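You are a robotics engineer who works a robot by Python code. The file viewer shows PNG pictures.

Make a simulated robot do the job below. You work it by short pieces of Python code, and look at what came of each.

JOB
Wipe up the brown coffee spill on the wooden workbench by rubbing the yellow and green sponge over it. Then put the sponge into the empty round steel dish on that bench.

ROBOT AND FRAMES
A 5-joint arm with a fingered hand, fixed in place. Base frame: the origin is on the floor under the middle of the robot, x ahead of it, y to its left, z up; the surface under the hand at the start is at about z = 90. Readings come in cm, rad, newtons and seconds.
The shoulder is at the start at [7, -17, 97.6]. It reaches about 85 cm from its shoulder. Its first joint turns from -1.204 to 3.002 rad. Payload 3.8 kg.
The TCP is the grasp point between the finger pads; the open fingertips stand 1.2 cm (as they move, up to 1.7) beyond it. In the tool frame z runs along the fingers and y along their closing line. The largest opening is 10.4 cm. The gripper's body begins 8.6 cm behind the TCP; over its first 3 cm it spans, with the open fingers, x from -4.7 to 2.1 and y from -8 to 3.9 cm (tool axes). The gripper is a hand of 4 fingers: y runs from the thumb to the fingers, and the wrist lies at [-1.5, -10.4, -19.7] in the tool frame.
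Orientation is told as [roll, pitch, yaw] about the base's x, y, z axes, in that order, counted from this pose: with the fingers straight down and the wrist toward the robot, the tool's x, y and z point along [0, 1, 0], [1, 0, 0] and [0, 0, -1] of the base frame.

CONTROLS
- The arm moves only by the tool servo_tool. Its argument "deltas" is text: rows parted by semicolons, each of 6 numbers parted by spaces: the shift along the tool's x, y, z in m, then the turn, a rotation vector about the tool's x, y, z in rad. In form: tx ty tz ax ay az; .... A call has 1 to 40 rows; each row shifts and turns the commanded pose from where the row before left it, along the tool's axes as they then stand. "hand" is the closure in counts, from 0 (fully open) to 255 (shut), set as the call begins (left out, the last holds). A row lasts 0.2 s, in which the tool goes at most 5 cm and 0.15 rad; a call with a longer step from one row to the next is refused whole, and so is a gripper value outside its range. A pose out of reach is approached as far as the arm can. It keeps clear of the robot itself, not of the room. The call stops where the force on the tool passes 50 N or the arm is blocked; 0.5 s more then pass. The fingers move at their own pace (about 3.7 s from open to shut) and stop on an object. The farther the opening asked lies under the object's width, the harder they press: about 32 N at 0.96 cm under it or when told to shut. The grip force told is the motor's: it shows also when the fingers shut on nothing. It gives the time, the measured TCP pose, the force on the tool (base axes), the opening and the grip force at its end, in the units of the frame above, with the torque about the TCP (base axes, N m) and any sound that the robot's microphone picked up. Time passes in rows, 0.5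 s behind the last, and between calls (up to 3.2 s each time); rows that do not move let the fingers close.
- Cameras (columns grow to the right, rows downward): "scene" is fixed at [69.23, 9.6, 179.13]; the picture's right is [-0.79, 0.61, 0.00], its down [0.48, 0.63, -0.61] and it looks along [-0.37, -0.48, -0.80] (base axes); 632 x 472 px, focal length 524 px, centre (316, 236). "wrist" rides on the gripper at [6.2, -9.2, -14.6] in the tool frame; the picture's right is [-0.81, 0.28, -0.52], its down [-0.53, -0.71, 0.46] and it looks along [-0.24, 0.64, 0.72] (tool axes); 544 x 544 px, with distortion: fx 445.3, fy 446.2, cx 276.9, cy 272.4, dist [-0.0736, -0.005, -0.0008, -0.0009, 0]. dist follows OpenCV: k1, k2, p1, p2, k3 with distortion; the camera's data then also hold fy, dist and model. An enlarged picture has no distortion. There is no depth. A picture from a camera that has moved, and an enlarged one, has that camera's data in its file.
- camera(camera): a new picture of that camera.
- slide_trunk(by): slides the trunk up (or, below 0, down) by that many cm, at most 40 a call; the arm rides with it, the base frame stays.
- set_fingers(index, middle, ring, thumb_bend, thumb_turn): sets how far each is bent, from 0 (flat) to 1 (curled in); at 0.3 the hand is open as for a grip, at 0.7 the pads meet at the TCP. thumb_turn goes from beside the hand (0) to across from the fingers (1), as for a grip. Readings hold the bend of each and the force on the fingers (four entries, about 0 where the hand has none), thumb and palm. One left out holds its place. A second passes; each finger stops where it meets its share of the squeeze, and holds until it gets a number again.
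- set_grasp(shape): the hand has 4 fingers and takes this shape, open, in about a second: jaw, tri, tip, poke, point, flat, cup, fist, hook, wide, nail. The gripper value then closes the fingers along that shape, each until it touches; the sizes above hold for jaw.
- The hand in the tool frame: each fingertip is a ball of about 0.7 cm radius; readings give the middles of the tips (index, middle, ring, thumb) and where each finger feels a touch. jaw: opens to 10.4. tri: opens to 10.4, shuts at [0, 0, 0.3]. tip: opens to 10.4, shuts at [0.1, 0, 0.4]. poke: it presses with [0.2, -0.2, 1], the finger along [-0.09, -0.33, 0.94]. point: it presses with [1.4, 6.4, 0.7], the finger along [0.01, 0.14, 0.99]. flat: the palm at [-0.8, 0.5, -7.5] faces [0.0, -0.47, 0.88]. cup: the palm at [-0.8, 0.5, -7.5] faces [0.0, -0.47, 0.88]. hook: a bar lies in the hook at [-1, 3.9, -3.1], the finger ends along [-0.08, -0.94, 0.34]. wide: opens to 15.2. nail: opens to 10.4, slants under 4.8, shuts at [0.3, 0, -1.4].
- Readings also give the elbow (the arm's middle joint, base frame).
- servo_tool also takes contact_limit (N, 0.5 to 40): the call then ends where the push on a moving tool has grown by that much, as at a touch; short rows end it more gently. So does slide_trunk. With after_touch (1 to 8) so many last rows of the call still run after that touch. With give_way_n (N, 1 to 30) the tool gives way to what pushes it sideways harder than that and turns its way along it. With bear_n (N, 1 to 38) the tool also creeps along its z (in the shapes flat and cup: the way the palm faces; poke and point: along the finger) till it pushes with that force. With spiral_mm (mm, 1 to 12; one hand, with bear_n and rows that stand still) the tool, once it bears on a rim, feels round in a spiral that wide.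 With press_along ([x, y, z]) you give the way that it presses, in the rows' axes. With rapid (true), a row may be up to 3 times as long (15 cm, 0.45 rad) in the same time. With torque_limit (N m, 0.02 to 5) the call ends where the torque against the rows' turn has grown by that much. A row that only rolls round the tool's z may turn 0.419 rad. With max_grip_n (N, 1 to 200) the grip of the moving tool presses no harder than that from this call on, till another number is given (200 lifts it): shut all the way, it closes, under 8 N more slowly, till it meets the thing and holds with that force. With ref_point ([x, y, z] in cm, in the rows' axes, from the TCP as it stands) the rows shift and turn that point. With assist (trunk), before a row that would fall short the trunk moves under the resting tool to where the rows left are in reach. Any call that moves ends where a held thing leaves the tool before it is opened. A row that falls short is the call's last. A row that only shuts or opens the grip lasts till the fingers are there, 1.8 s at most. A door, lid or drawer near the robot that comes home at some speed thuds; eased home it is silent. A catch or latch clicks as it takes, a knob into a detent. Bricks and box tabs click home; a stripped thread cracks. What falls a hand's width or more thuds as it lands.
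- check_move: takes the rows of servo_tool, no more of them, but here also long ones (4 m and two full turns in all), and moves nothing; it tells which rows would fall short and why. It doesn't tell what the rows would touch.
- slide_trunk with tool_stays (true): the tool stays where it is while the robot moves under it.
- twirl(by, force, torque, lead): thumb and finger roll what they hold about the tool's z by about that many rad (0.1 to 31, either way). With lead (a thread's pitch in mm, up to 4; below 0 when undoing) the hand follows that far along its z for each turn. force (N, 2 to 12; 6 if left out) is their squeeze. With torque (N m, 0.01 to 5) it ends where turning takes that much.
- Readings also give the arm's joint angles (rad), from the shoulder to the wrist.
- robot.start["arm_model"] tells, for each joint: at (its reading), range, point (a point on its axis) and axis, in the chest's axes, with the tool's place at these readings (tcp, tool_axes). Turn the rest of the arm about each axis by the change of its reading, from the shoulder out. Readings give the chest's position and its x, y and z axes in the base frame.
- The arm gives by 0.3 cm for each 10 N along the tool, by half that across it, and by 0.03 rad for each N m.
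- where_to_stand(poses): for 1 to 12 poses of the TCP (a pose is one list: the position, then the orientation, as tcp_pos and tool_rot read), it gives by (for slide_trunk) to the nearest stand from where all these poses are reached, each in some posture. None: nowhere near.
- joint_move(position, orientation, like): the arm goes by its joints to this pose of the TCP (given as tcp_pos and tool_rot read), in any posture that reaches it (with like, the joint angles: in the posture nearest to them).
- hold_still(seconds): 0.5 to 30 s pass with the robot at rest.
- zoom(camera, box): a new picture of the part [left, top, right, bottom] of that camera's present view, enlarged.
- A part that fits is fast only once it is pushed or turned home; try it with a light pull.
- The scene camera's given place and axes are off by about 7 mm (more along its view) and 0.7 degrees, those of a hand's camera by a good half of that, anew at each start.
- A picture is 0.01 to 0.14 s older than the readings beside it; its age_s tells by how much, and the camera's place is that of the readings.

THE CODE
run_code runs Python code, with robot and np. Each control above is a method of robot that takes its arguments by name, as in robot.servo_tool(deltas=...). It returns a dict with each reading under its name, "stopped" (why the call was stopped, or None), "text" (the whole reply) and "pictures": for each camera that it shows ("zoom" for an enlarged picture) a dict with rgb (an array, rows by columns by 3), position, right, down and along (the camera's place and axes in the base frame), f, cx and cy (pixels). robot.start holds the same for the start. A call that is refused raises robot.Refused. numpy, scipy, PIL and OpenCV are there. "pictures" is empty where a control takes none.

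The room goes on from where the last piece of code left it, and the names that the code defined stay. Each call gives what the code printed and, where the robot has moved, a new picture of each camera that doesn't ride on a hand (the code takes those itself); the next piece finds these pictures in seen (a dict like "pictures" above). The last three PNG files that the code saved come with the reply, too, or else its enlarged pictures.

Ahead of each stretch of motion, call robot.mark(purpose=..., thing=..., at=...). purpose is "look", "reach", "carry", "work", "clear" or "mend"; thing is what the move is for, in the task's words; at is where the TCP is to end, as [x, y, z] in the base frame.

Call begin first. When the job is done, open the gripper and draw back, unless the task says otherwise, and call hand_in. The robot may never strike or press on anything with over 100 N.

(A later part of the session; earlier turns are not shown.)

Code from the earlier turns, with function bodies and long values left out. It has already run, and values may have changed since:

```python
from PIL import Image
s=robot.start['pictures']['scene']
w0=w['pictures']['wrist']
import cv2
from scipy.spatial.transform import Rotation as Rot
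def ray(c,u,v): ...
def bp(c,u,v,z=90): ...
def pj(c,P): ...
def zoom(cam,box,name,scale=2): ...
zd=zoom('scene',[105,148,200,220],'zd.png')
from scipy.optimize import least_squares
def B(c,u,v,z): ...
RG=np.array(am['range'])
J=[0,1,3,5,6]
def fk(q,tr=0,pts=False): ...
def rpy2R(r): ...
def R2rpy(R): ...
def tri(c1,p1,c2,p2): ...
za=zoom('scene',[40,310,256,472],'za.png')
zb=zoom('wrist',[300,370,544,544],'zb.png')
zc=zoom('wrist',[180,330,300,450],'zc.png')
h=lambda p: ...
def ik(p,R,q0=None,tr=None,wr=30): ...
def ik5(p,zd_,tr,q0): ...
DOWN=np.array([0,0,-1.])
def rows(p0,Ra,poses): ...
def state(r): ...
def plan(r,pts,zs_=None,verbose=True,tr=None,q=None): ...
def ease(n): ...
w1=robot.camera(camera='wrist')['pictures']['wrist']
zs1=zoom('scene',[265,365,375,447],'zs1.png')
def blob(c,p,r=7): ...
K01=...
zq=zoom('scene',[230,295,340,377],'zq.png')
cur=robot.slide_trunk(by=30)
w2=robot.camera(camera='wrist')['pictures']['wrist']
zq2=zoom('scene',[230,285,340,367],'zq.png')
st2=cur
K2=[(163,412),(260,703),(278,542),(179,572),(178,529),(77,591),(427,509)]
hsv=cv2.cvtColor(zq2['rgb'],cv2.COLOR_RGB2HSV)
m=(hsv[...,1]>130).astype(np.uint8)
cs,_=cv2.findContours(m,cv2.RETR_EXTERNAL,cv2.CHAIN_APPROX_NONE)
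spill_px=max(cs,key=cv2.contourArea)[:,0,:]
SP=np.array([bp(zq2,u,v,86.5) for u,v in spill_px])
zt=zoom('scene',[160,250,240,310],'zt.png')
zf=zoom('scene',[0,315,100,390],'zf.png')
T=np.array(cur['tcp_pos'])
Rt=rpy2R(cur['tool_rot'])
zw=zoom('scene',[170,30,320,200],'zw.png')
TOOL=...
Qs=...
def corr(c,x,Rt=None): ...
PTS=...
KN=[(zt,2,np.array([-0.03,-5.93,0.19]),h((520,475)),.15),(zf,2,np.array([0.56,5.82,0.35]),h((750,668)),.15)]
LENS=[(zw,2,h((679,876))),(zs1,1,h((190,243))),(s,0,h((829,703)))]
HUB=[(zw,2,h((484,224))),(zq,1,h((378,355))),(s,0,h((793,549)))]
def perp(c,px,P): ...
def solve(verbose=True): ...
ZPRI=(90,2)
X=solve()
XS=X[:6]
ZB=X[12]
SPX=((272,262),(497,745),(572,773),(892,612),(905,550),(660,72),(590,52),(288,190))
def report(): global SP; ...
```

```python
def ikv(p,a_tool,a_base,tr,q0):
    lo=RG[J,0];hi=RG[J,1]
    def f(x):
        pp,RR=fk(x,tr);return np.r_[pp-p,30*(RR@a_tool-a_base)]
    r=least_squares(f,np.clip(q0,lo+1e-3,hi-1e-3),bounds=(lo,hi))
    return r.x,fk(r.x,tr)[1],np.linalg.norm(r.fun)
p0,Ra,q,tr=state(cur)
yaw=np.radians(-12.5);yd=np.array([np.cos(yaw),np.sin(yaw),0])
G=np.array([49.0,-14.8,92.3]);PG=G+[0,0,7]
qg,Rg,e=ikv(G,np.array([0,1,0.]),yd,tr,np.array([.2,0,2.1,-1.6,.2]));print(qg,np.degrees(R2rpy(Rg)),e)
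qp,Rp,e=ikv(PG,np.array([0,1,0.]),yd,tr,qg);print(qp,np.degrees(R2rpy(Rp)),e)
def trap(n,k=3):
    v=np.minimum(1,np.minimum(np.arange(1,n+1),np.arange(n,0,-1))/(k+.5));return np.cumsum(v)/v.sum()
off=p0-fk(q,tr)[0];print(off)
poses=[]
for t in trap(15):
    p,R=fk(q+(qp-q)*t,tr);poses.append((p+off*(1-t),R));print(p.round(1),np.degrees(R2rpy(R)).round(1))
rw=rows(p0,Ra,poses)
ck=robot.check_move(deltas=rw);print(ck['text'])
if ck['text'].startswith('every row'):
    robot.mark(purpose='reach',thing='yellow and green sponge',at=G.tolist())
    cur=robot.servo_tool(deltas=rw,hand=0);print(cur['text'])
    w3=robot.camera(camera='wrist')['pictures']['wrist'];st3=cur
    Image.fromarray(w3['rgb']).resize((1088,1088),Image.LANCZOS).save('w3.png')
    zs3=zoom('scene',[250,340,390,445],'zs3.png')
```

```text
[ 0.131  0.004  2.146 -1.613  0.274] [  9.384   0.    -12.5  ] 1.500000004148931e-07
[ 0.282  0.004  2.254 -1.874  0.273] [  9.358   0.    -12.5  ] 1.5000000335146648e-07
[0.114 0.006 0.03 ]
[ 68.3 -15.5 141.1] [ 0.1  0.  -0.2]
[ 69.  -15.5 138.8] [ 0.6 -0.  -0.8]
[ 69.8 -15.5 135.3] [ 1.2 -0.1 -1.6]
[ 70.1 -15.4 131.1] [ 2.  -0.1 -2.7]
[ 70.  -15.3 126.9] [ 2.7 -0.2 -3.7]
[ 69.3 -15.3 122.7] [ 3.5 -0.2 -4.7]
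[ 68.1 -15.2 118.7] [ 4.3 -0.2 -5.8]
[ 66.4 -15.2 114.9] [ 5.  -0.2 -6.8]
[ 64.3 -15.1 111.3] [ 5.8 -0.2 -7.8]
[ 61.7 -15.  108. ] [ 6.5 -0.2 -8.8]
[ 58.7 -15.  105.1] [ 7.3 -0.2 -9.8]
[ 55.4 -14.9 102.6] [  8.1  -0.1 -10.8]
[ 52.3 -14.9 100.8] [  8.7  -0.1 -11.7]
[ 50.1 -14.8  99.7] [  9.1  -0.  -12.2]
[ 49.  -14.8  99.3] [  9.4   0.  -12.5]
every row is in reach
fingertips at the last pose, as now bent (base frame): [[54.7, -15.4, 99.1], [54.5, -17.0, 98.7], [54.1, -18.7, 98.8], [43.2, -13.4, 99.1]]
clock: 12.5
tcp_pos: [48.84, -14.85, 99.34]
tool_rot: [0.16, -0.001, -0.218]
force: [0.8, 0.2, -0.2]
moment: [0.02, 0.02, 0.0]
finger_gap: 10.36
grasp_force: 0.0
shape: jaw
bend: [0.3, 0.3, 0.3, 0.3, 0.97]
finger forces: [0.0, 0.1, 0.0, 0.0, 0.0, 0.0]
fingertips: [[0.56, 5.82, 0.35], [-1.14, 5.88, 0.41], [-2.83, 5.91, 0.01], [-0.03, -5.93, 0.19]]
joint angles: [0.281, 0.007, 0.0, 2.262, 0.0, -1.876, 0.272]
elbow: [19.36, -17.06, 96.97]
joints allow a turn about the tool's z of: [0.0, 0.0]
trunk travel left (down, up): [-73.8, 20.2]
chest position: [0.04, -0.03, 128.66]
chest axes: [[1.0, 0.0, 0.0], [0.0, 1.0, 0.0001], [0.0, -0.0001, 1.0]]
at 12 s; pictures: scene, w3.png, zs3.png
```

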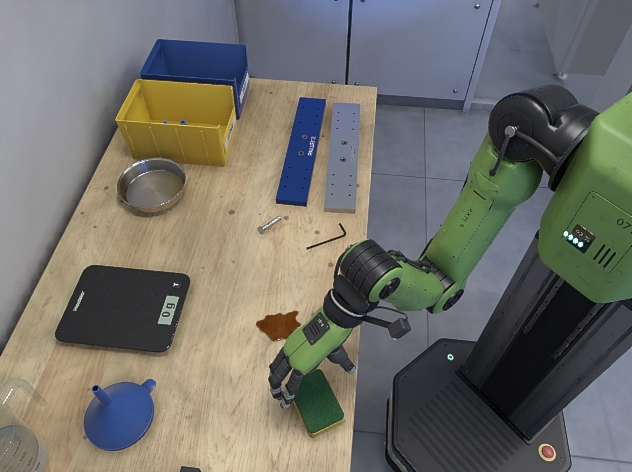

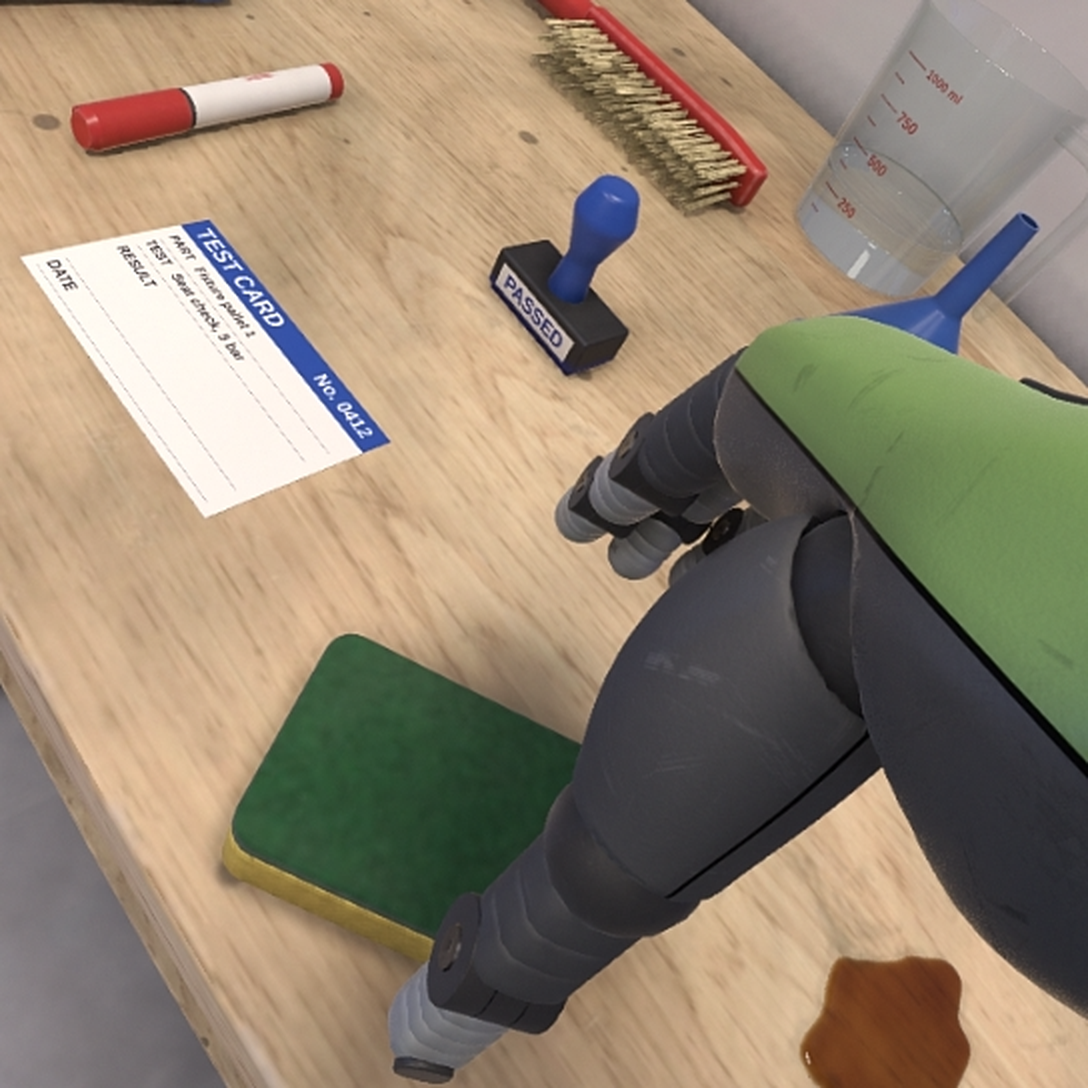

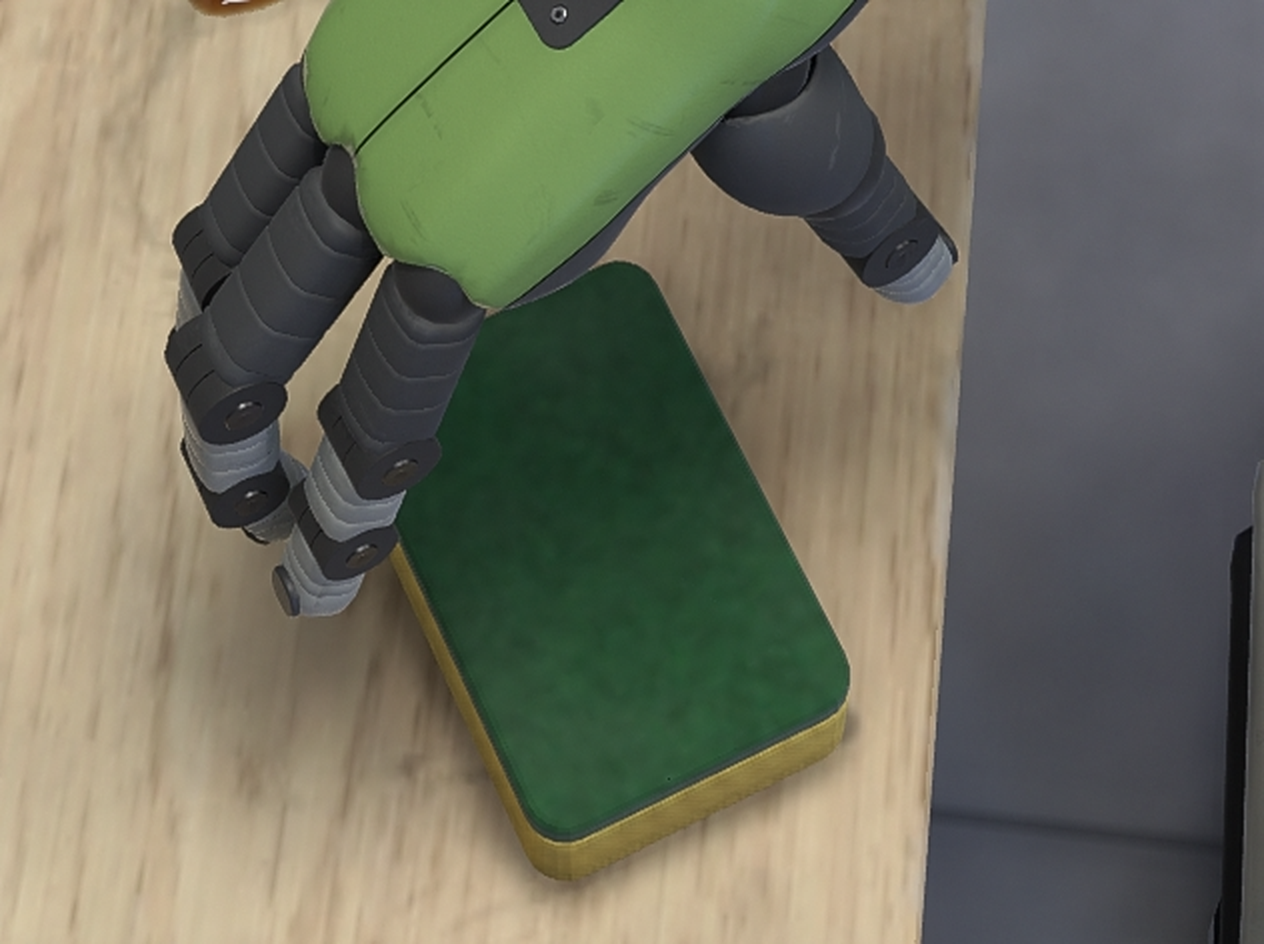

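```python
TOOL[3]=state(st3)[:2];Qs[3]=state(st3)[2:]
PTS[1][1].append((w3,3,blob(w3,(527,137))))
PTS[9][1].append((w3,3,h((1027,220))))
PTS[11][1].append((w3,3,h((628,333))))
PTS+=[(True,[(w0,0,h((78,711))),(w3,3,h((21,257)))]),(True,[(w0,0,h((222,674))),(w3,3,h((209,219)))]),(True,[(w0,0,h((302,896))),(w1,1,h((82,966))),(w3,3,h((390,442)))]),(True,[(w0,0,h((157,958))),(w3,3,h((206,518)))]),(True,[(w0,0,blob(w0,(122,568))),(w3,3,h((46,122)))])]
KN+=[(zs3,3,np.array([-0.03,-5.93,0.19]),h((915,266)),.15),(zs3,3,np.array([0.56,5.82,0.35]),h((322,580)),.15)]
X=solve();XS=X[:6];XW=X[6:12];ZB=X[12];report()
c3=corr(w3,XW,TOOL[3][1]);cs1=corr(zs1,XS)
for z in (92.4,92.7,93):
    E=np.array([B(cs1,u,v,z) for u,v in SPX]);C=E.mean(0);ay=np.radians(-13);ex=np.array([np.cos(ay),np.sin(ay),0]);ey=np.array([-ex[1],ex[0],0])
    print(z,C,[((B(c3,u,v,z)-C)@ex).round(2) for u,v in((370,640),(580,744),(250,852),(430,932))],[((B(c3,u,v,z)-C)@ey).round(2) for u,v in((328,648),(236,810))])
print([((B(c3,u,v,ZB)-C)@ex).round(2) for u,v in((245,882),(420,961))])
im=cv2.resize(w3['rgb'],None,fx=2,fy=2)
for P in SP[::6]: cv2.circle(im,tuple(int(v) for v in pj(c3,P)*2),1,(0,255,255),-1)
for u,v in SPX: cv2.circle(im,tuple(int(v) for v in pj(c3,B(cs1,u,v,ZB+2.9))*2),3,(255,0,0),-1)
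Image.fromarray(im).save('ov.png')
```

```text
scene [-0.234  0.109  0.322 -0.241  0.113 -1.268] wrist [-0.271  0.179 -0.101 -0.391 -0.403  0.366] bench 89.88924346218802 0.2549495151988922 [ 3.705  0.566  0.066 -0.191] max res 1.811006953536218
sponge [ 49.133 -15.226  92.789] 6.491804833027883 9.533963812041774 76.89373766749853 [ 52.609 -11.137  92.789] [ 52.517 -11.126  89.889]
spill [ 40.23  -34.993  89.889] [ 48.314 -27.99   89.889] ((45.12834548950195, -31.46796226501465), (5.919163703918457, 8.446020126342773), 60.83476638793945)
dish [ 46.678 -77.482  90.089]
92.4 [ 49.043 -15.338  92.4  ] [np.float64(3.92), np.float64(3.87), np.float64(-2.81), np.float64(-2.79)] [np.float64(5.04), np.float64(5.11)]
92.7 [ 49.112 -15.252  92.7  ] [np.float64(3.69), np.float64(3.65), np.float64(-2.94), np.float64(-2.92)] [np.float64(4.92), np.float64(4.99)]
93 [ 49.181 -15.166  93.   ] [np.float64(3.47), np.float64(3.42), np.float64(-3.08), np.float64(-3.06)] [np.float64(4.81), np.float64(4.88)]
[np.float64(-2.93), np.float64(-2.97)]
at 12 s; pictures: ov.png
```

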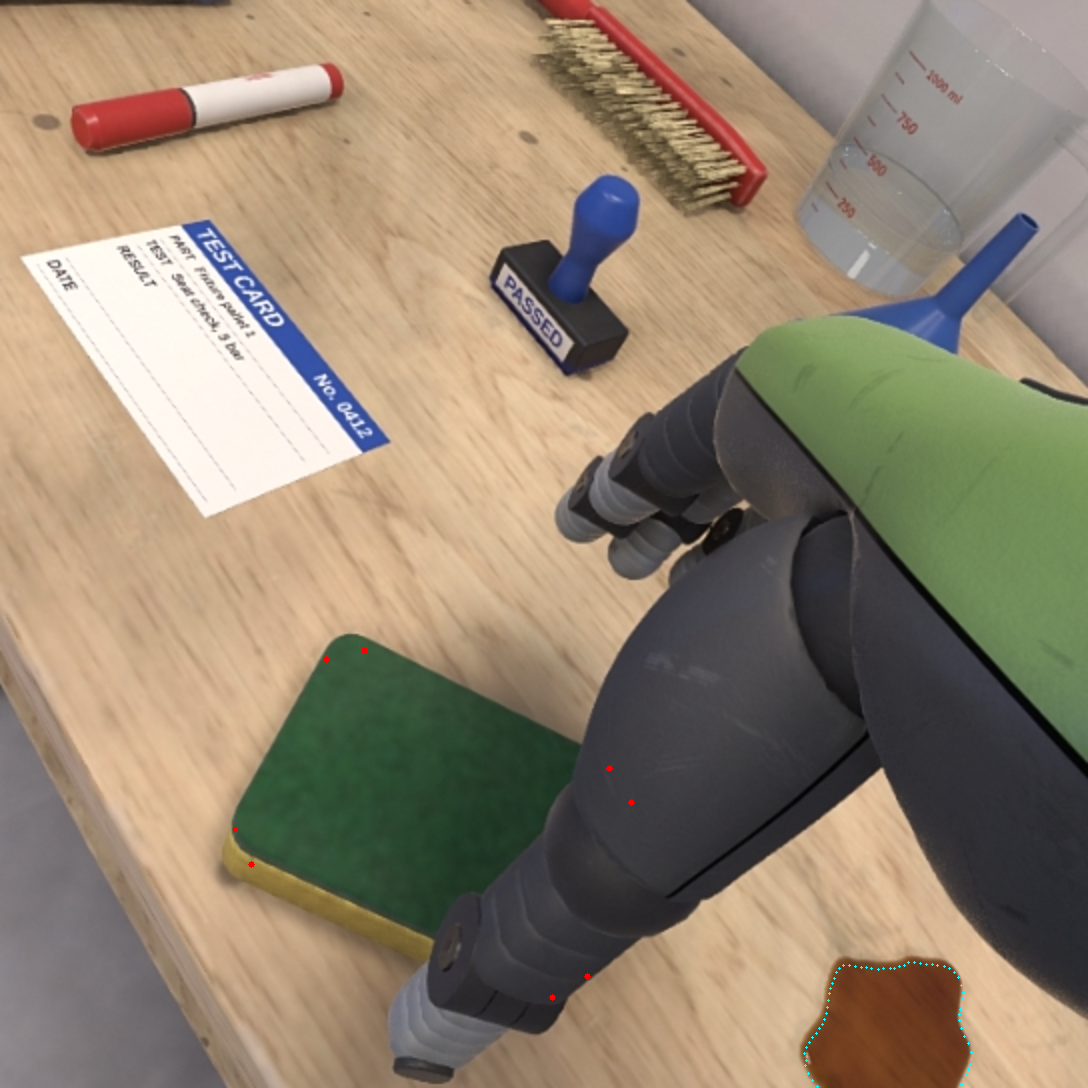

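```python
p0,Ra,q,tr=state(cur)
CMD=poses[-1]
G=np.array([49.45,-14.6,92.6])
poses=[]
for t in trap(5,2):
    p=CMD[0]+(G-CMD[0])*t;q,R,e=ikv(p,np.array([0,1,0.]),yd,tr,q);poses.append((p,R))
cur=robot.servo_tool(deltas=rows(*CMD,poses),hand=25);CMD=poses[-1];print(cur['text'])
if not cur['stopped'] and np.linalg.norm(cur['force'])<3:
    cur=robot.servo_tool(deltas='0 0 0 0 0 0',hand=255,max_grip_n=16);print(cur['text'])
w4=robot.camera(camera='wrist')['pictures']['wrist'];st4=cur
Image.fromarray(w4['rgb']).resize((1088,1088),Image.LANCZOS).save('w4.png')
zs4=zoom('scene',[265,365,375,447],'zs4.png')
```

```text
clock: 14.1
tcp_pos: [49.47, -14.55, 92.55]
tool_rot: [0.165, 0.001, -0.215]
force: [0.6, 0.3, -0.9]
moment: [-0.02, -0.03, -0.01]
finger_gap: 9.38
grasp_force: 0.0
shape: jaw
bend: [0.33, 0.34, 0.34, 0.35, 0.98]
finger forces: [0.1, 0.0, 0.0, 0.1, 0.1, 0.0]
fingertips: [[0.54, 5.43, 0.43], [-1.14, 5.42, 0.45], [-2.75, 5.41, -0.03], [-0.06, -5.5, 0.28]]
joint angles: [0.145, -0.002, 0.0, 2.142, 0.0, -1.623, 0.271]
elbow: [14.91, -16.79, 95.34]
joints allow a turn about the tool's z of: [0.0, 0.0]
trunk travel left (down, up): [-73.8, 20.2]
chest position: [0.04, -0.03, 128.66]
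chest axes: [[1.0, 0.0, 0.0], [0.0, 1.0, 0.0002], [0.0, -0.0002, 1.0]]
clock: 18.8
tcp_pos: [49.29, -14.56, 92.56]
tool_rot: [0.165, 0.001, -0.215]
force: [-0.5, -0.9, 3.9]
mean force: [0.45, -0.15, 0.97]
moment: [0.03, 0.1, 0.01]
finger_gap: 0.91
grasp_force: 15.7
shape: jaw
bend: [0.71, 0.72, 0.71, 0.55, 0.99]
finger forces: [0.0, 0.1, 0.0, 0.0, 0.0, 0.0]
fingertips: [[0.47, -0.1, 0.21], [-1.15, -0.08, 0.38], [-2.82, 0.18, 0.05], [0.25, -3.49, 0.29]]
joint angles: [0.148, -0.002, 0.0, 2.143, 0.0, -1.63, 0.271]
elbow: [14.9, -16.72, 95.26]
joints allow a turn about the tool's z of: [0.0, 0.0]
trunk travel left (down, up): [-73.8, 20.2]
chest position: [-0.0, -0.02, 128.67]
chest axes: [[1.0, 0.0, 0.0004], [0.0, 1.0, 0.0001], [-0.0004, -0.0001, 1.0]]
at 19 s; pictures: scene, w4.png, zs4.png
```

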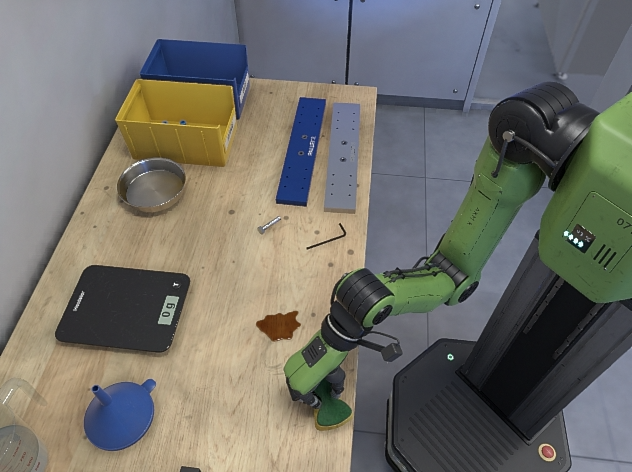

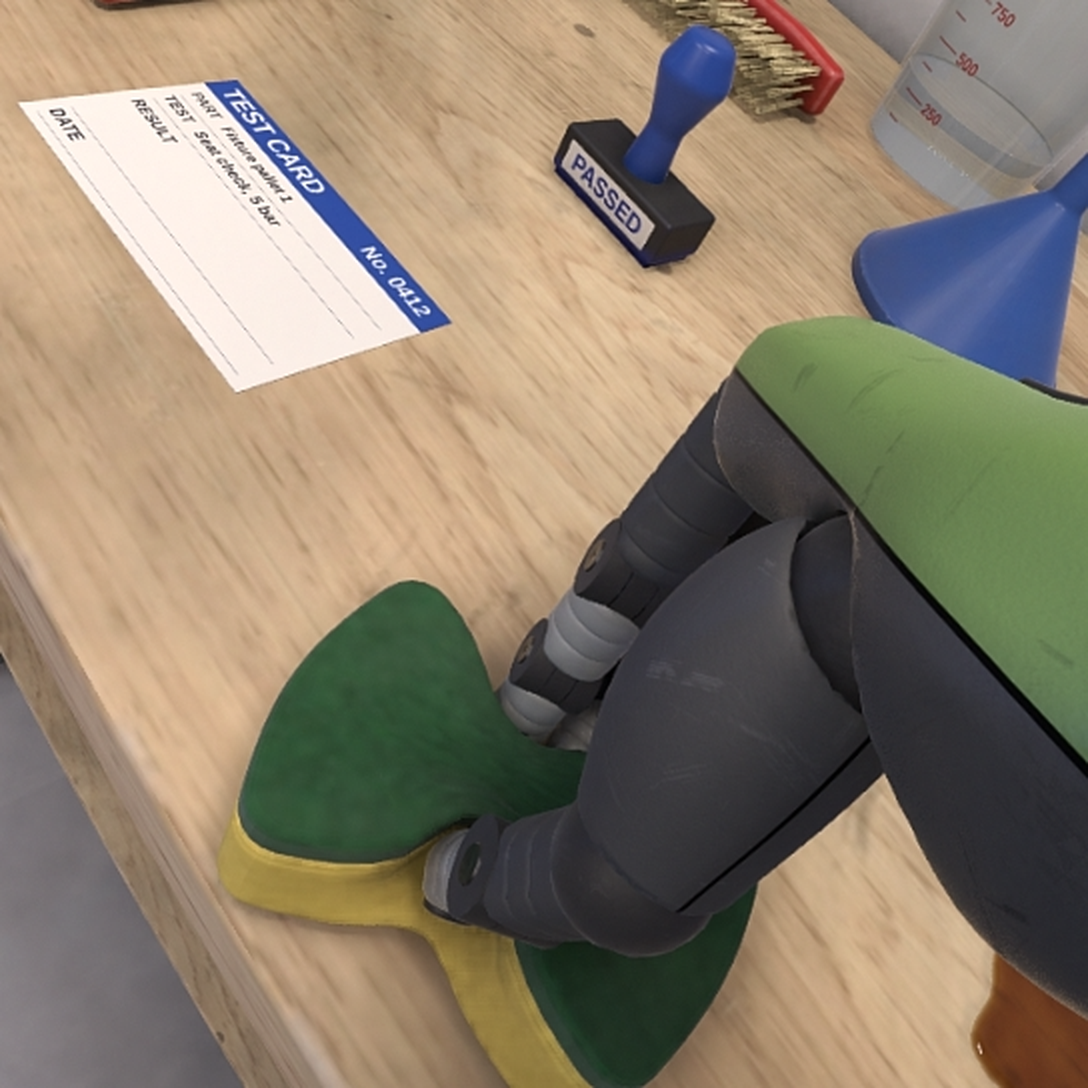

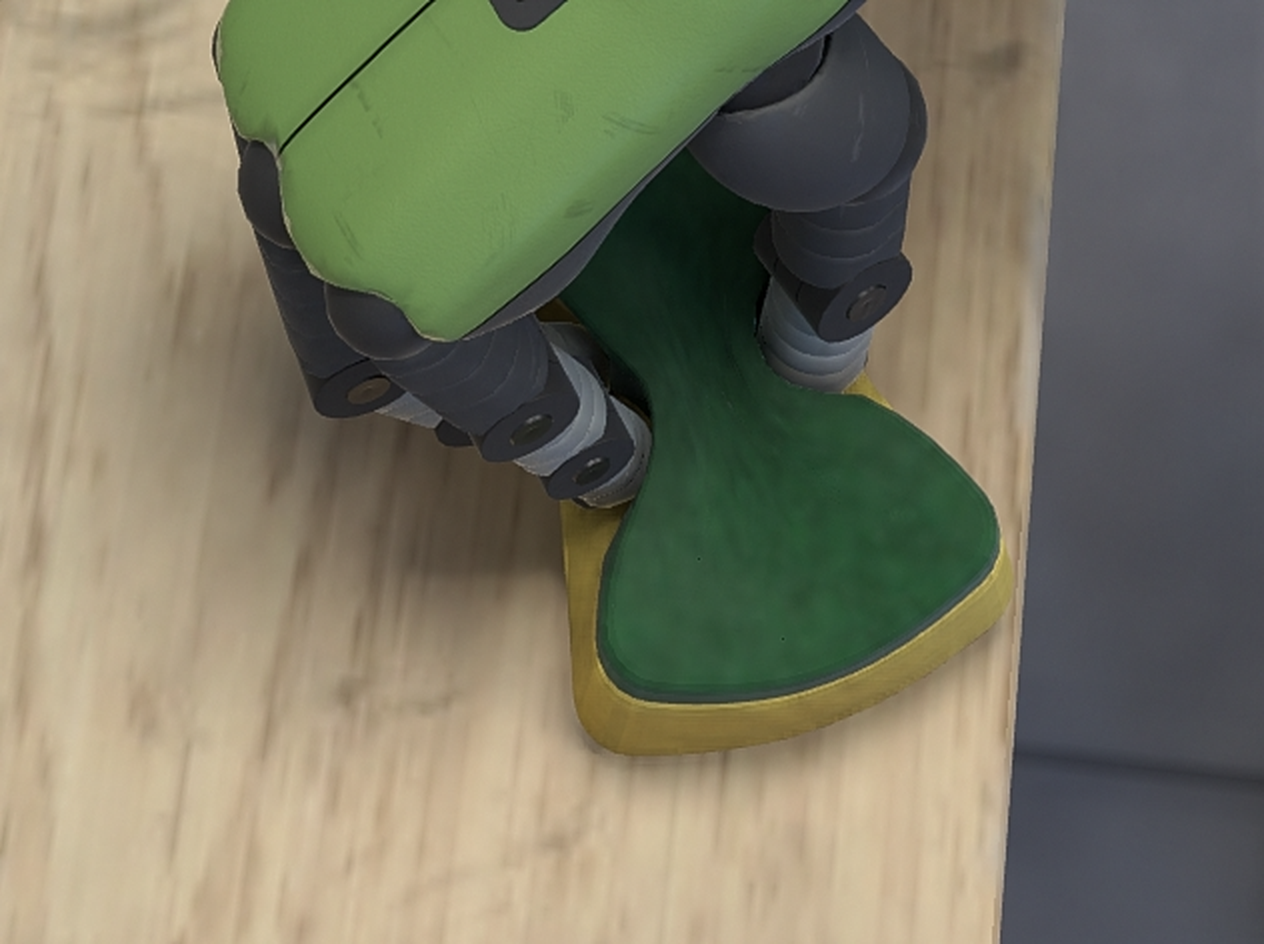

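```python
p0,Ra,q,tr=state(cur)
NT=CMD[1].T@DOWN            # sponge's underside normal in tool axes
SC=np.array([-0.5,-1.8,0.0])+NT*0 # sponge centre (lateral) in tool axes
SC=SC-NT*(SC@NT)
def iks(c,tr,q0,n=DOWN):
    lo=RG[J,0];hi=RG[J,1]
    def f(x):
        pp,RR=fk(x,tr);return np.r_[pp+RR@SC-c,30*(RR@NT-n)]
    r=least_squares(f,np.clip(q0,lo+1e-3,hi-1e-3),bounds=(lo,hi));pp,RR=fk(r.x,tr)
    return r.x,pp,RR,np.linalg.norm(r.fun)
def plans(cs,q,tr,ns=None,verbose=True):
    out=[]
    for i,c in enumerate(cs):
        q,p,R,e=iks(np.array(c,float),tr,q,DOWN if ns is None else ns[i]);out.append((p,R))
        if verbose: print(p.round(1),'rpy',np.degrees(R2rpy(R)).round(1),'q',q.round(2),'err %.2f'%e,'elbow',fk(q,tr,True)[2][2].round(0))
    return out,q
c0=CMD[0]+CMD[1]@SC;print(c0)
a=np.radians(-42);U=np.array([np.cos(a),np.sin(a),0]);V=np.array([-U[1],U[0],0])
su=SP@U;sv=SP@V;print(su.min(),su.max(),sv.min(),sv.max())
SM=U*(su.min()+su.max())/2+V*(sv.min()+sv.max())/2;print(SM)
S0=SM-6*U+[0,0,92.7]
t=trap(8,2)
cs=[c0+(S0-c0)*(x*x*(3-2*x))+[0,0,3*np.sin(np.pi*x)**.8] for x in np.minimum(t,1-1e-12)]
poses,qe=plans(cs,q,tr)
plans([SM+u*U+v*V+[0,0,92.2] for u,v in((0,0),(6,0),(6,1.5),(6,-1.5),(-6,1.5),(-6,-1.5))],qe,tr)
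rw=rows(*CMD,poses)
ck=robot.check_move(deltas=rw);print(ck['text'])
if ck['text'].startswith('every row'):
    robot.mark(purpose='carry',thing='sponge to the coffee spill',at=poses[-1][0].tolist())
    cur=robot.servo_tool(deltas=rw);CMD=poses[-1];print(cur['text'])
    w5=robot.camera(camera='wrist')['pictures']['wrist']
    Image.fromarray(w5['rgb']).resize((1088,1088),Image.LANCZOS).save('w5.png')
    z5=zoom('scene',[230,275,370,380],'z5.png')
```

```text
[ 47.586 -14.692  92.6  ]
50.430377423076074 59.00652324843007 3.1557627617860207 9.897729633866987
[ 45.031 -31.763   0.   ]
[ 49.4 -14.8  93.4] rpy [  9.7   0.  -12.8] q [ 0.16  0.    2.15 -1.65  0.28] err 0.00 elbow [ 15. -17.  96.]
[ 48.8 -15.9  94.5] rpy [  9.7   0.  -15.5] q [ 0.16  0.04  2.2  -1.7   0.33] err 0.00 elbow [ 15. -18.  96.]
[ 47.5 -18.5  95.3] rpy [  9.7  -0.  -21.6] q [ 0.14  0.11  2.26 -1.74  0.46] err 0.00 elbow [ 15. -21.  96.]
[ 45.9 -21.7  95.7] rpy [  9.7   0.  -29.8] q [ 0.11  0.21  2.31 -1.78  0.62] err 0.00 elbow [ 13. -24.  96.]
[ 44.2 -24.9  95.4] rpy [  9.7   0.  -38.5] q [ 0.05  0.32  2.34 -1.81  0.81] err 0.00 elbow [ 12. -28.  97.]
[ 42.8 -27.5  94.6] rpy [  9.7   0.  -45.5] q [-0.    0.4   2.35 -1.8   0.97] err 0.00 elbow [ 10. -30.  97.]
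[ 42.2 -28.6  93.5] rpy [  9.7   0.  -48.2] q [-0.04  0.44  2.34 -1.77  1.04] err 0.00 elbow [  9. -31.  98.]
[ 42.1 -28.8  92.7] rpy [  9.7   0.  -47.9] q [-0.06  0.44  2.32 -1.74  1.04] err 0.00 elbow [  8. -32.  98.]
[ 46.4 -33.   92.2] rpy [  9.7   0.  -56. ] q [ 0.06  0.48  2.13 -1.72  1.12] err 0.00 elbow [ 12. -33.  99.]
[ 50.8 -37.1  92.2] rpy [  9.7   0.  -62.1] q [ 0.2   0.5   1.92 -1.68  1.15] err 0.00 elbow [ 16. -33. 100.]
[ 51.9 -35.9  92.2] rpy [  9.7   0.  -58.1] q [ 0.22  0.47  1.9  -1.65  1.08] err 0.00 elbow [ 16. -32. 100.]
[ 49.7 -38.3  92.2] rpy [  9.7   0.  -66.3] q [ 0.18  0.53  1.93 -1.71  1.23] err 0.00 elbow [ 15. -34. 100.]
[ 43.2 -27.5  92.2] rpy [  9.7   0.  -43.7] q [-0.05  0.4   2.29 -1.69  0.95] err 0.00 elbow [  8. -30.  97.]
[ 41.1 -30.   92.2] rpy [  9.7   0.  -51.4] q [-0.11  0.49  2.33 -1.73  1.13] err 0.00 elbow [  7. -33.  99.]
every row is in reach
fingertips at the last pose, as now bent (base frame): [[42.4, -28.2, 92.5], [41.3, -29.3, 92.1], [40.2, -30.7, 92.1], [40.1, -25.9, 92.4]]
Traceback (most recent call last):
  File "code15", line 31, in <module>
    cur=robot.servo_tool(deltas=rw);CMD=poses[-1];print(cur['text'])
Refused: row 5 steps farther than a row can; nothing moved
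at 19 s; pictures: scene
```

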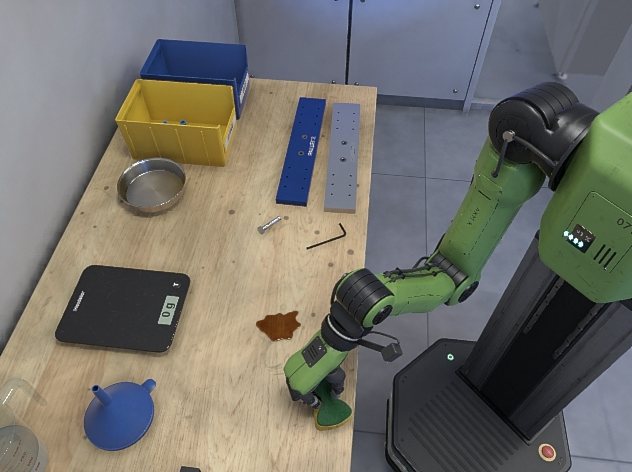

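```python
t=trap(10,2)
cs=[c0+(S0-c0)*(x*x*(3-2*x))+[0,0,3*np.sin(np.pi*x)**.8] for x in np.minimum(t,1-1e-12)]
poses,qe=plans(cs,q,tr,verbose=False)
robot.mark(purpose='carry',thing='sponge to the coffee spill',at=poses[-1][0].tolist())
cur=robot.servo_tool(deltas=rows(*CMD,poses));CMD=poses[-1];print(cur['text'])
w5=robot.camera(camera='wrist')['pictures']['wrist'];st5=cur
Image.fromarray(w5['rgb']).resize((1088,1088),Image.LANCZOS).save('w5.png')
z5=zoom('scene',[230,275,370,380],'z5.png')
```

```text
clock: 21.2
tcp_pos: [42.19, -28.4, 93.12]
tool_rot: [0.172, -0.005, -0.838]
force: [1.2, 1.7, 8.1]
moment: [0.08, 0.05, -0.02]
finger_gap: 0.19
grasp_force: 15.7
shape: jaw
bend: [0.73, 0.71, 0.71, 0.55, 0.98]
finger forces: [0.0, 0.0, 0.1, 0.0, 0.1, 0.0]
fingertips: [[0.5, -0.55, 0.09], [-1.24, -0.06, 0.43], [-2.81, 0.01, 0.16], [0.57, -2.32, 0.21]]
joint angles: [-0.059, 0.442, 0.0, 2.335, 0.0, -1.752, 1.044]
elbow: [8.12, -31.36, 97.79]
joints allow a turn about the tool's z of: [0.0, 0.0]
trunk travel left (down, up): [-73.8, 20.2]
chest position: [-0.06, 0.04, 128.52]
chest axes: [[1.0, 0.0002, 0.0006], [-0.0002, 1.0, -0.0007], [-0.0006, 0.0007, 1.0]]
at 21 s; pictures: scene, w5.png, z5.png
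```

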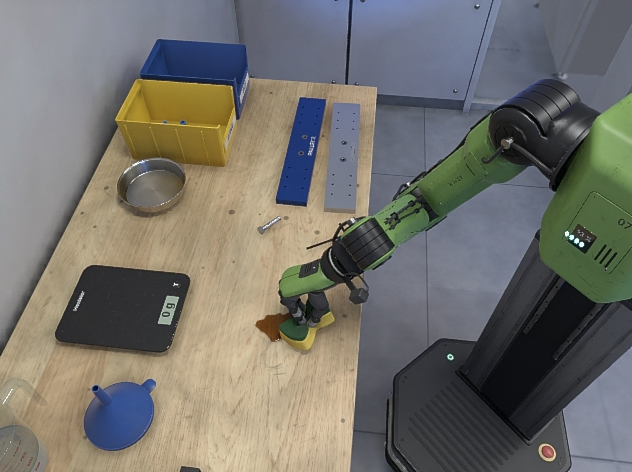

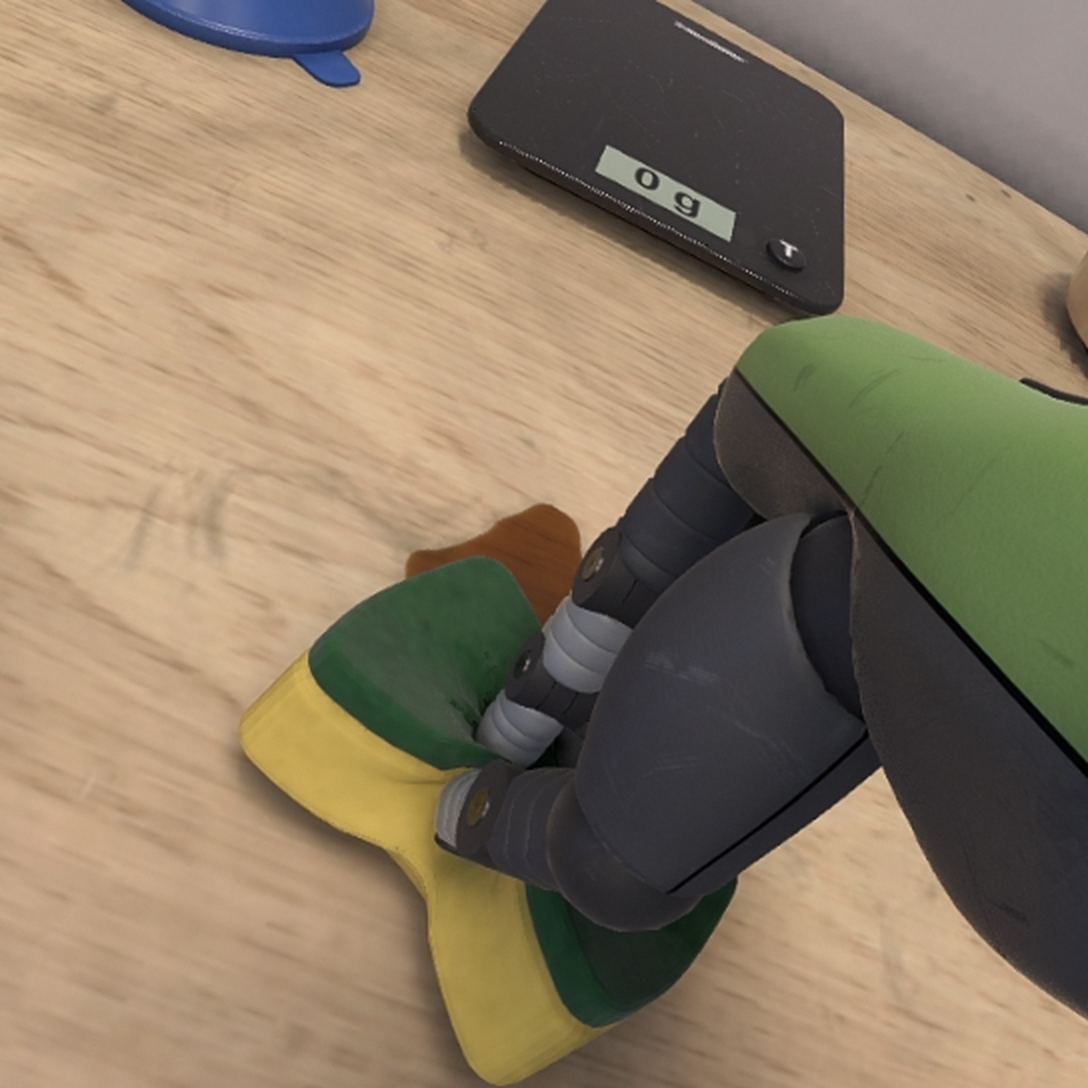

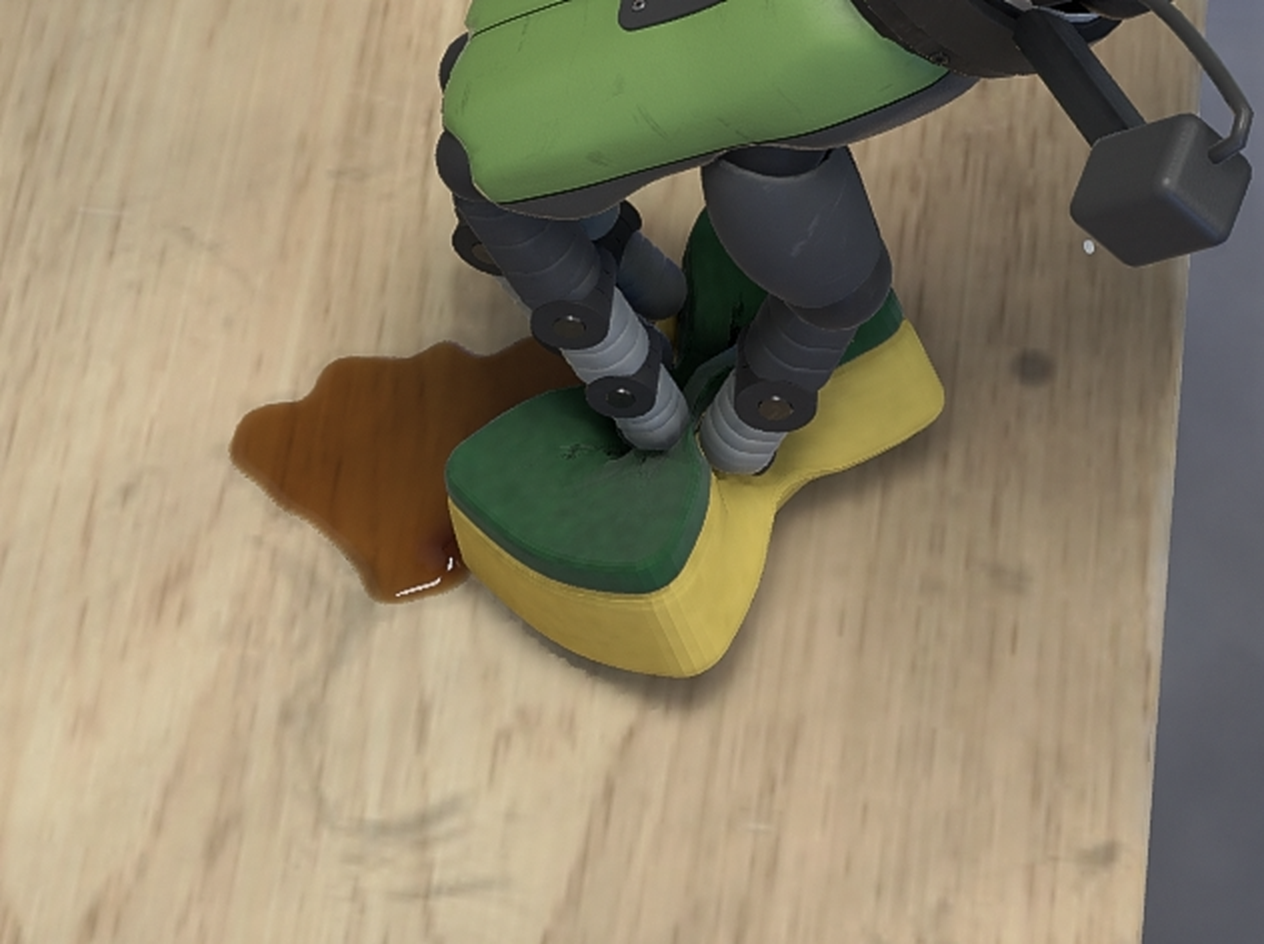

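```python
p0,Ra,q,tr=state(cur)
uv=[]
for x in trap(10,2): uv.append((-6+12.5*x, 0))
for x in trap(10,2): uv.append((6.5-13.5*x, 1.0*np.sin(np.pi*min(x*2,1)/2)))
cs=[SM+u*U+v*V+[0,0,92.7] for u,v in uv]
poses,qe=plans(cs,q,tr,verbose=False)
rw=rows(*CMD,poses)
ck=robot.check_move(deltas=rw);print(ck['text'])
if ck['text'].startswith('every row'):
    robot.mark(purpose='work',thing='wipe the coffee spill with the sponge',at=poses[-1][0].tolist())
    cur=robot.servo_tool(deltas=rw,bear_n=6,press_along=NT.tolist());CMD=poses[-1];print(cur['text']);print(CMD[0],R2rpy(CMD[1]))
    w6=robot.camera(camera='wrist')['pictures']['wrist'];st6=cur
    Image.fromarray(w6['rgb']).resize((1088,1088),Image.LANCZOS).save('w6.png')
    z6=zoom('scene',[220,275,360,380],'z6.png')
```

```text
every row is in reach
fingertips at the last pose, as now bent (base frame): [[42.0, -26.4, 92.6], [41.3, -28.0, 92.0], [40.2, -29.1, 92.1], [40.9, -25.1, 92.6]]
clock: 25.6
tcp_pos: [42.17, -27.35, 93.31]
tool_rot: [0.17, -0.009, -0.767]
force: [3.2, -2.0, 6.7]
moment: [-0.13, -0.02, 0.04]
finger_gap: 0.13
grasp_force: 16.4
shape: jaw
bend: [0.73, 0.71, 0.71, 0.57, 0.98]
finger forces: [0.0, 0.0, 0.0, 0.0, 0.0, 0.1]
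fingertips: [[0.5, -0.55, 0.09], [-1.16, 0.18, 0.52], [-2.81, 0.01, 0.16], [0.61, -2.32, 0.26]]
joint angles: [-0.058, 0.408, 0.0, 2.356, 0.0, -1.74, 0.965]
elbow: [8.2, -30.26, 97.41]
joints allow a turn about the tool's z of: [0.0, 0.0]
trunk travel left (down, up): [-73.8, 20.2]
chest position: [0.0, -0.03, 128.61]
chest axes: [[1.0, 0.0, 0.0002], [0.0, 1.0, 0.0002], [-0.0002, -0.0002, 1.0]]
[ 42.138 -27.228  92.7  ] [ 0.169  0.    -0.765]
at 26 s; pictures: scene, w6.png, z6.png
```

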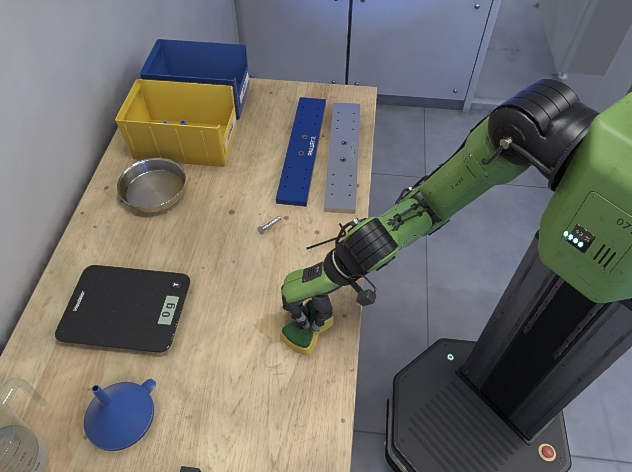

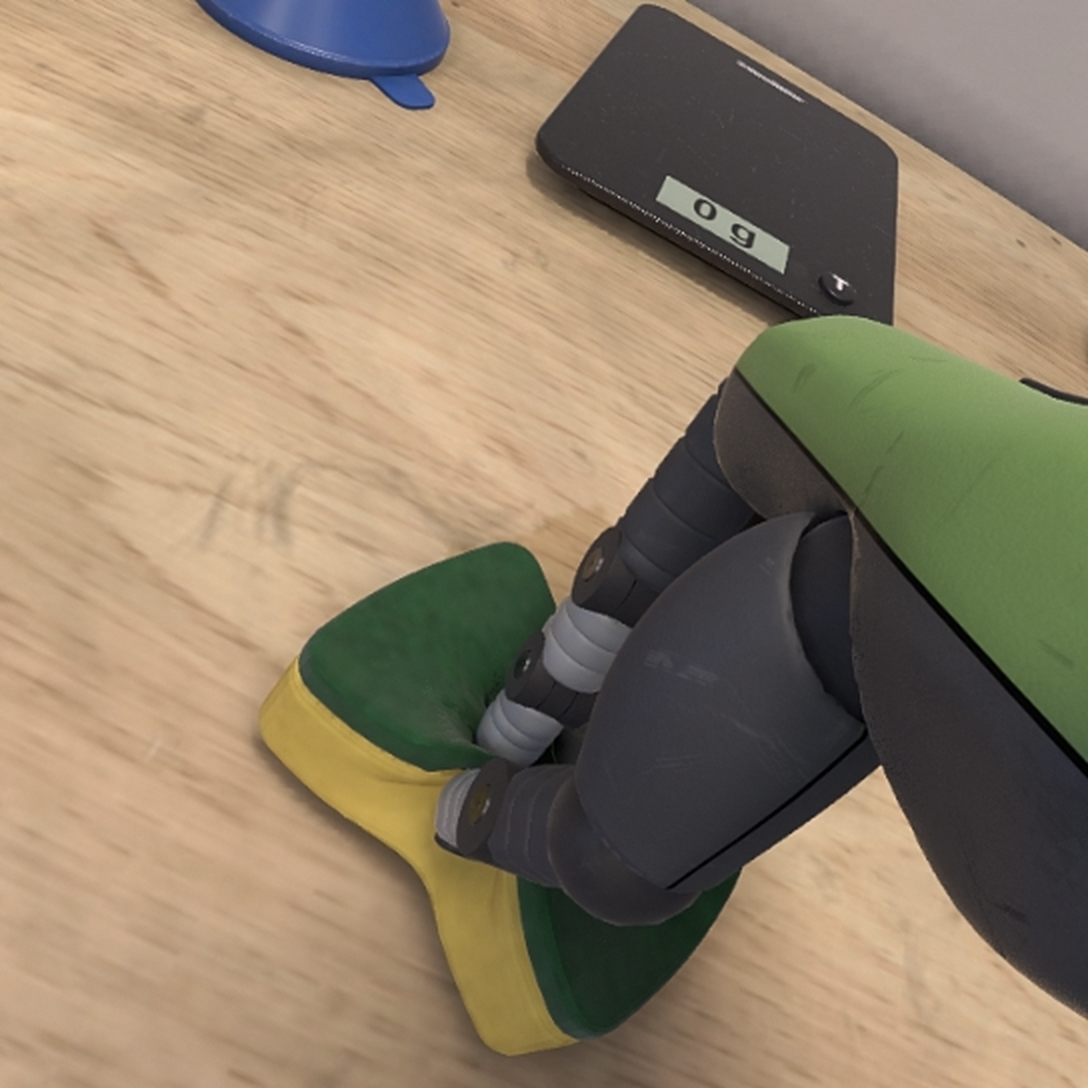

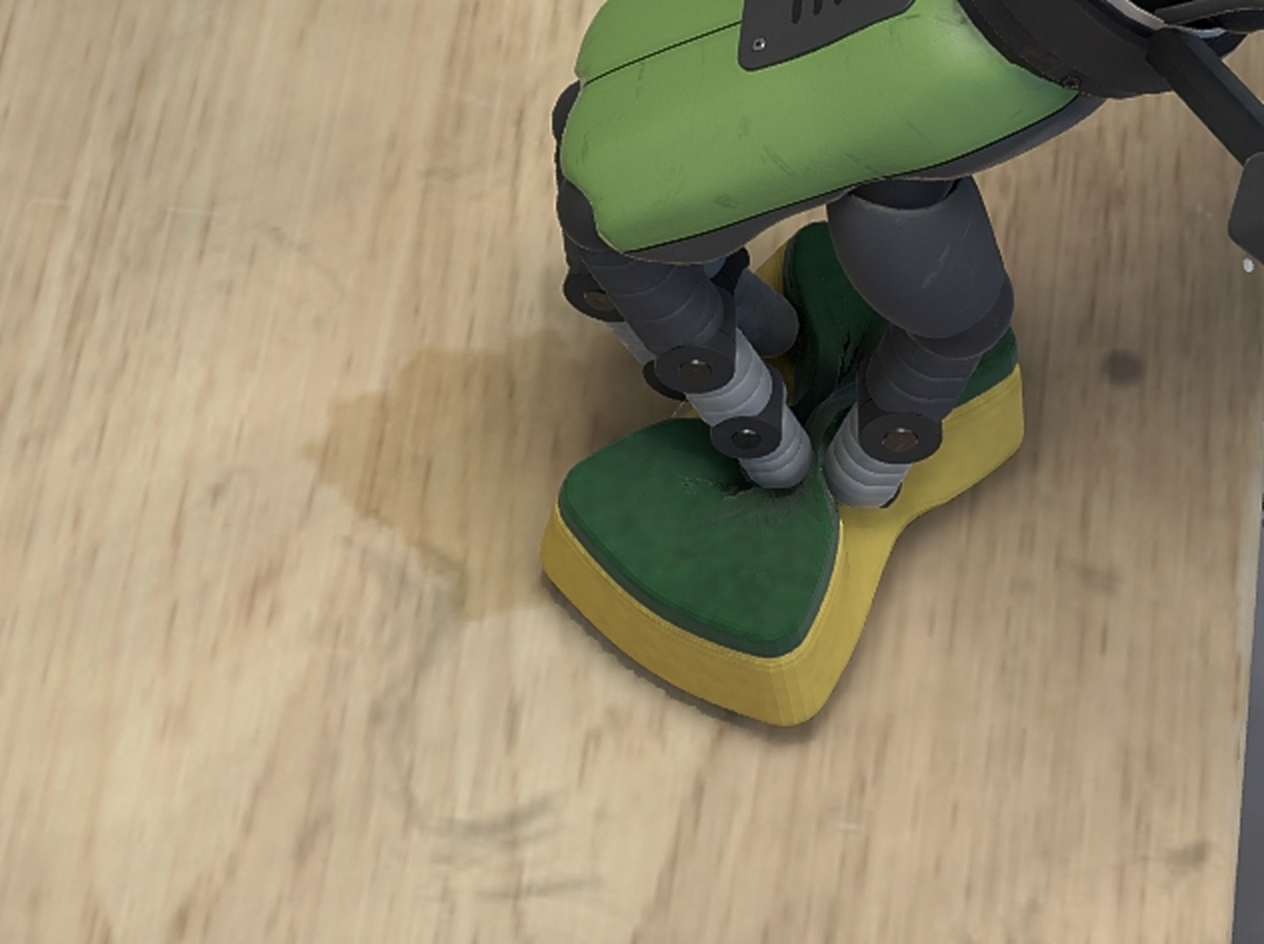

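```python
p0,Ra,q,tr=state(cur)
CMD=(CMD[0]+[0,0,0.35],CMD[1])
way=[(-7,1),(6.5,-1.0),(-6.5,-1.2),(6.5,0.6),(-6.5,0.2),(8.5,-0.3)]
uv=[]
for A_,B_ in zip(way[:-1],way[1:]):
    for x in trap(8,1): uv.append((A_[0]+(B_[0]-A_[0])*x,A_[1]+(B_[1]-A_[1])*np.sin(np.pi*min(x*2,1)/2)))
cs=[SM+u*U+v*V+[0,0,93.05] for u,v in uv]
poses,qe=plans(cs,q,tr,verbose=False)
rw=rows(*CMD,poses)
ck=robot.check_move(deltas=rw);print(ck['text'])
if ck['text'].startswith('every row'):
    robot.mark(purpose='work',thing='wipe the coffee spill with the sponge',at=poses[-1][0].tolist())
    cur=robot.servo_tool(deltas=rw,bear_n=6.5,press_along=NT.tolist());CMD=poses[-1];print(cur['text']);print(CMD[0],R2rpy(CMD[1]))
    w7=robot.camera(camera='wrist')['pictures']['wrist'];st7=cur
    Image.fromarray(w7['rgb']).resize((1088,1088),Image.LANCZOS).save('w7.png')
    z7=zoom('scene',[190,265,340,377],'z7.png')
    z7b=zoom('scene',[230,285,340,367],'z7b.png')
```

```text
every row is in reach
fingertips at the last pose, as now bent (base frame): [[52.5, -38.2, 93.1], [51.3, -39.5, 92.4], [49.8, -40.1, 92.5], [51.9, -36.6, 92.9]]
clock: 34.1
tcp_pos: [52.09, -38.63, 93.34]
tool_rot: [0.172, 0.0, -1.14]
force: [-1.6, 3.5, 5.2]
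moment: [0.14, 0.07, 0.01]
finger_gap: 0.13
grasp_force: 16.1
shape: jaw
bend: [0.73, 0.71, 0.71, 0.57, 0.98]
finger forces: [0.0, 0.0, 0.0, 0.0, 0.0, 0.2]
fingertips: [[0.5, -0.55, 0.09], [-1.13, 0.03, 0.42], [-2.81, 0.01, 0.16], [0.61, -2.32, 0.26]]
joint angles: [0.267, 0.517, 0.0, 1.85, 0.0, -1.695, 1.168]
elbow: [17.51, -33.94, 100.7]
joints allow a turn about the tool's z of: [0.0, 0.0]
trunk travel left (down, up): [-73.8, 20.2]
chest position: [-0.13, 0.04, 128.58]
chest axes: [[1.0, 0.0, 0.0011], [0.0, 1.0, -0.0009], [-0.0011, 0.0009, 1.0]]
[ 52.347 -39.104  93.05 ] [ 0.169  0.    -1.14 ]
at 34 s; pictures: scene, w7.png, z7.png, z7b.png
```

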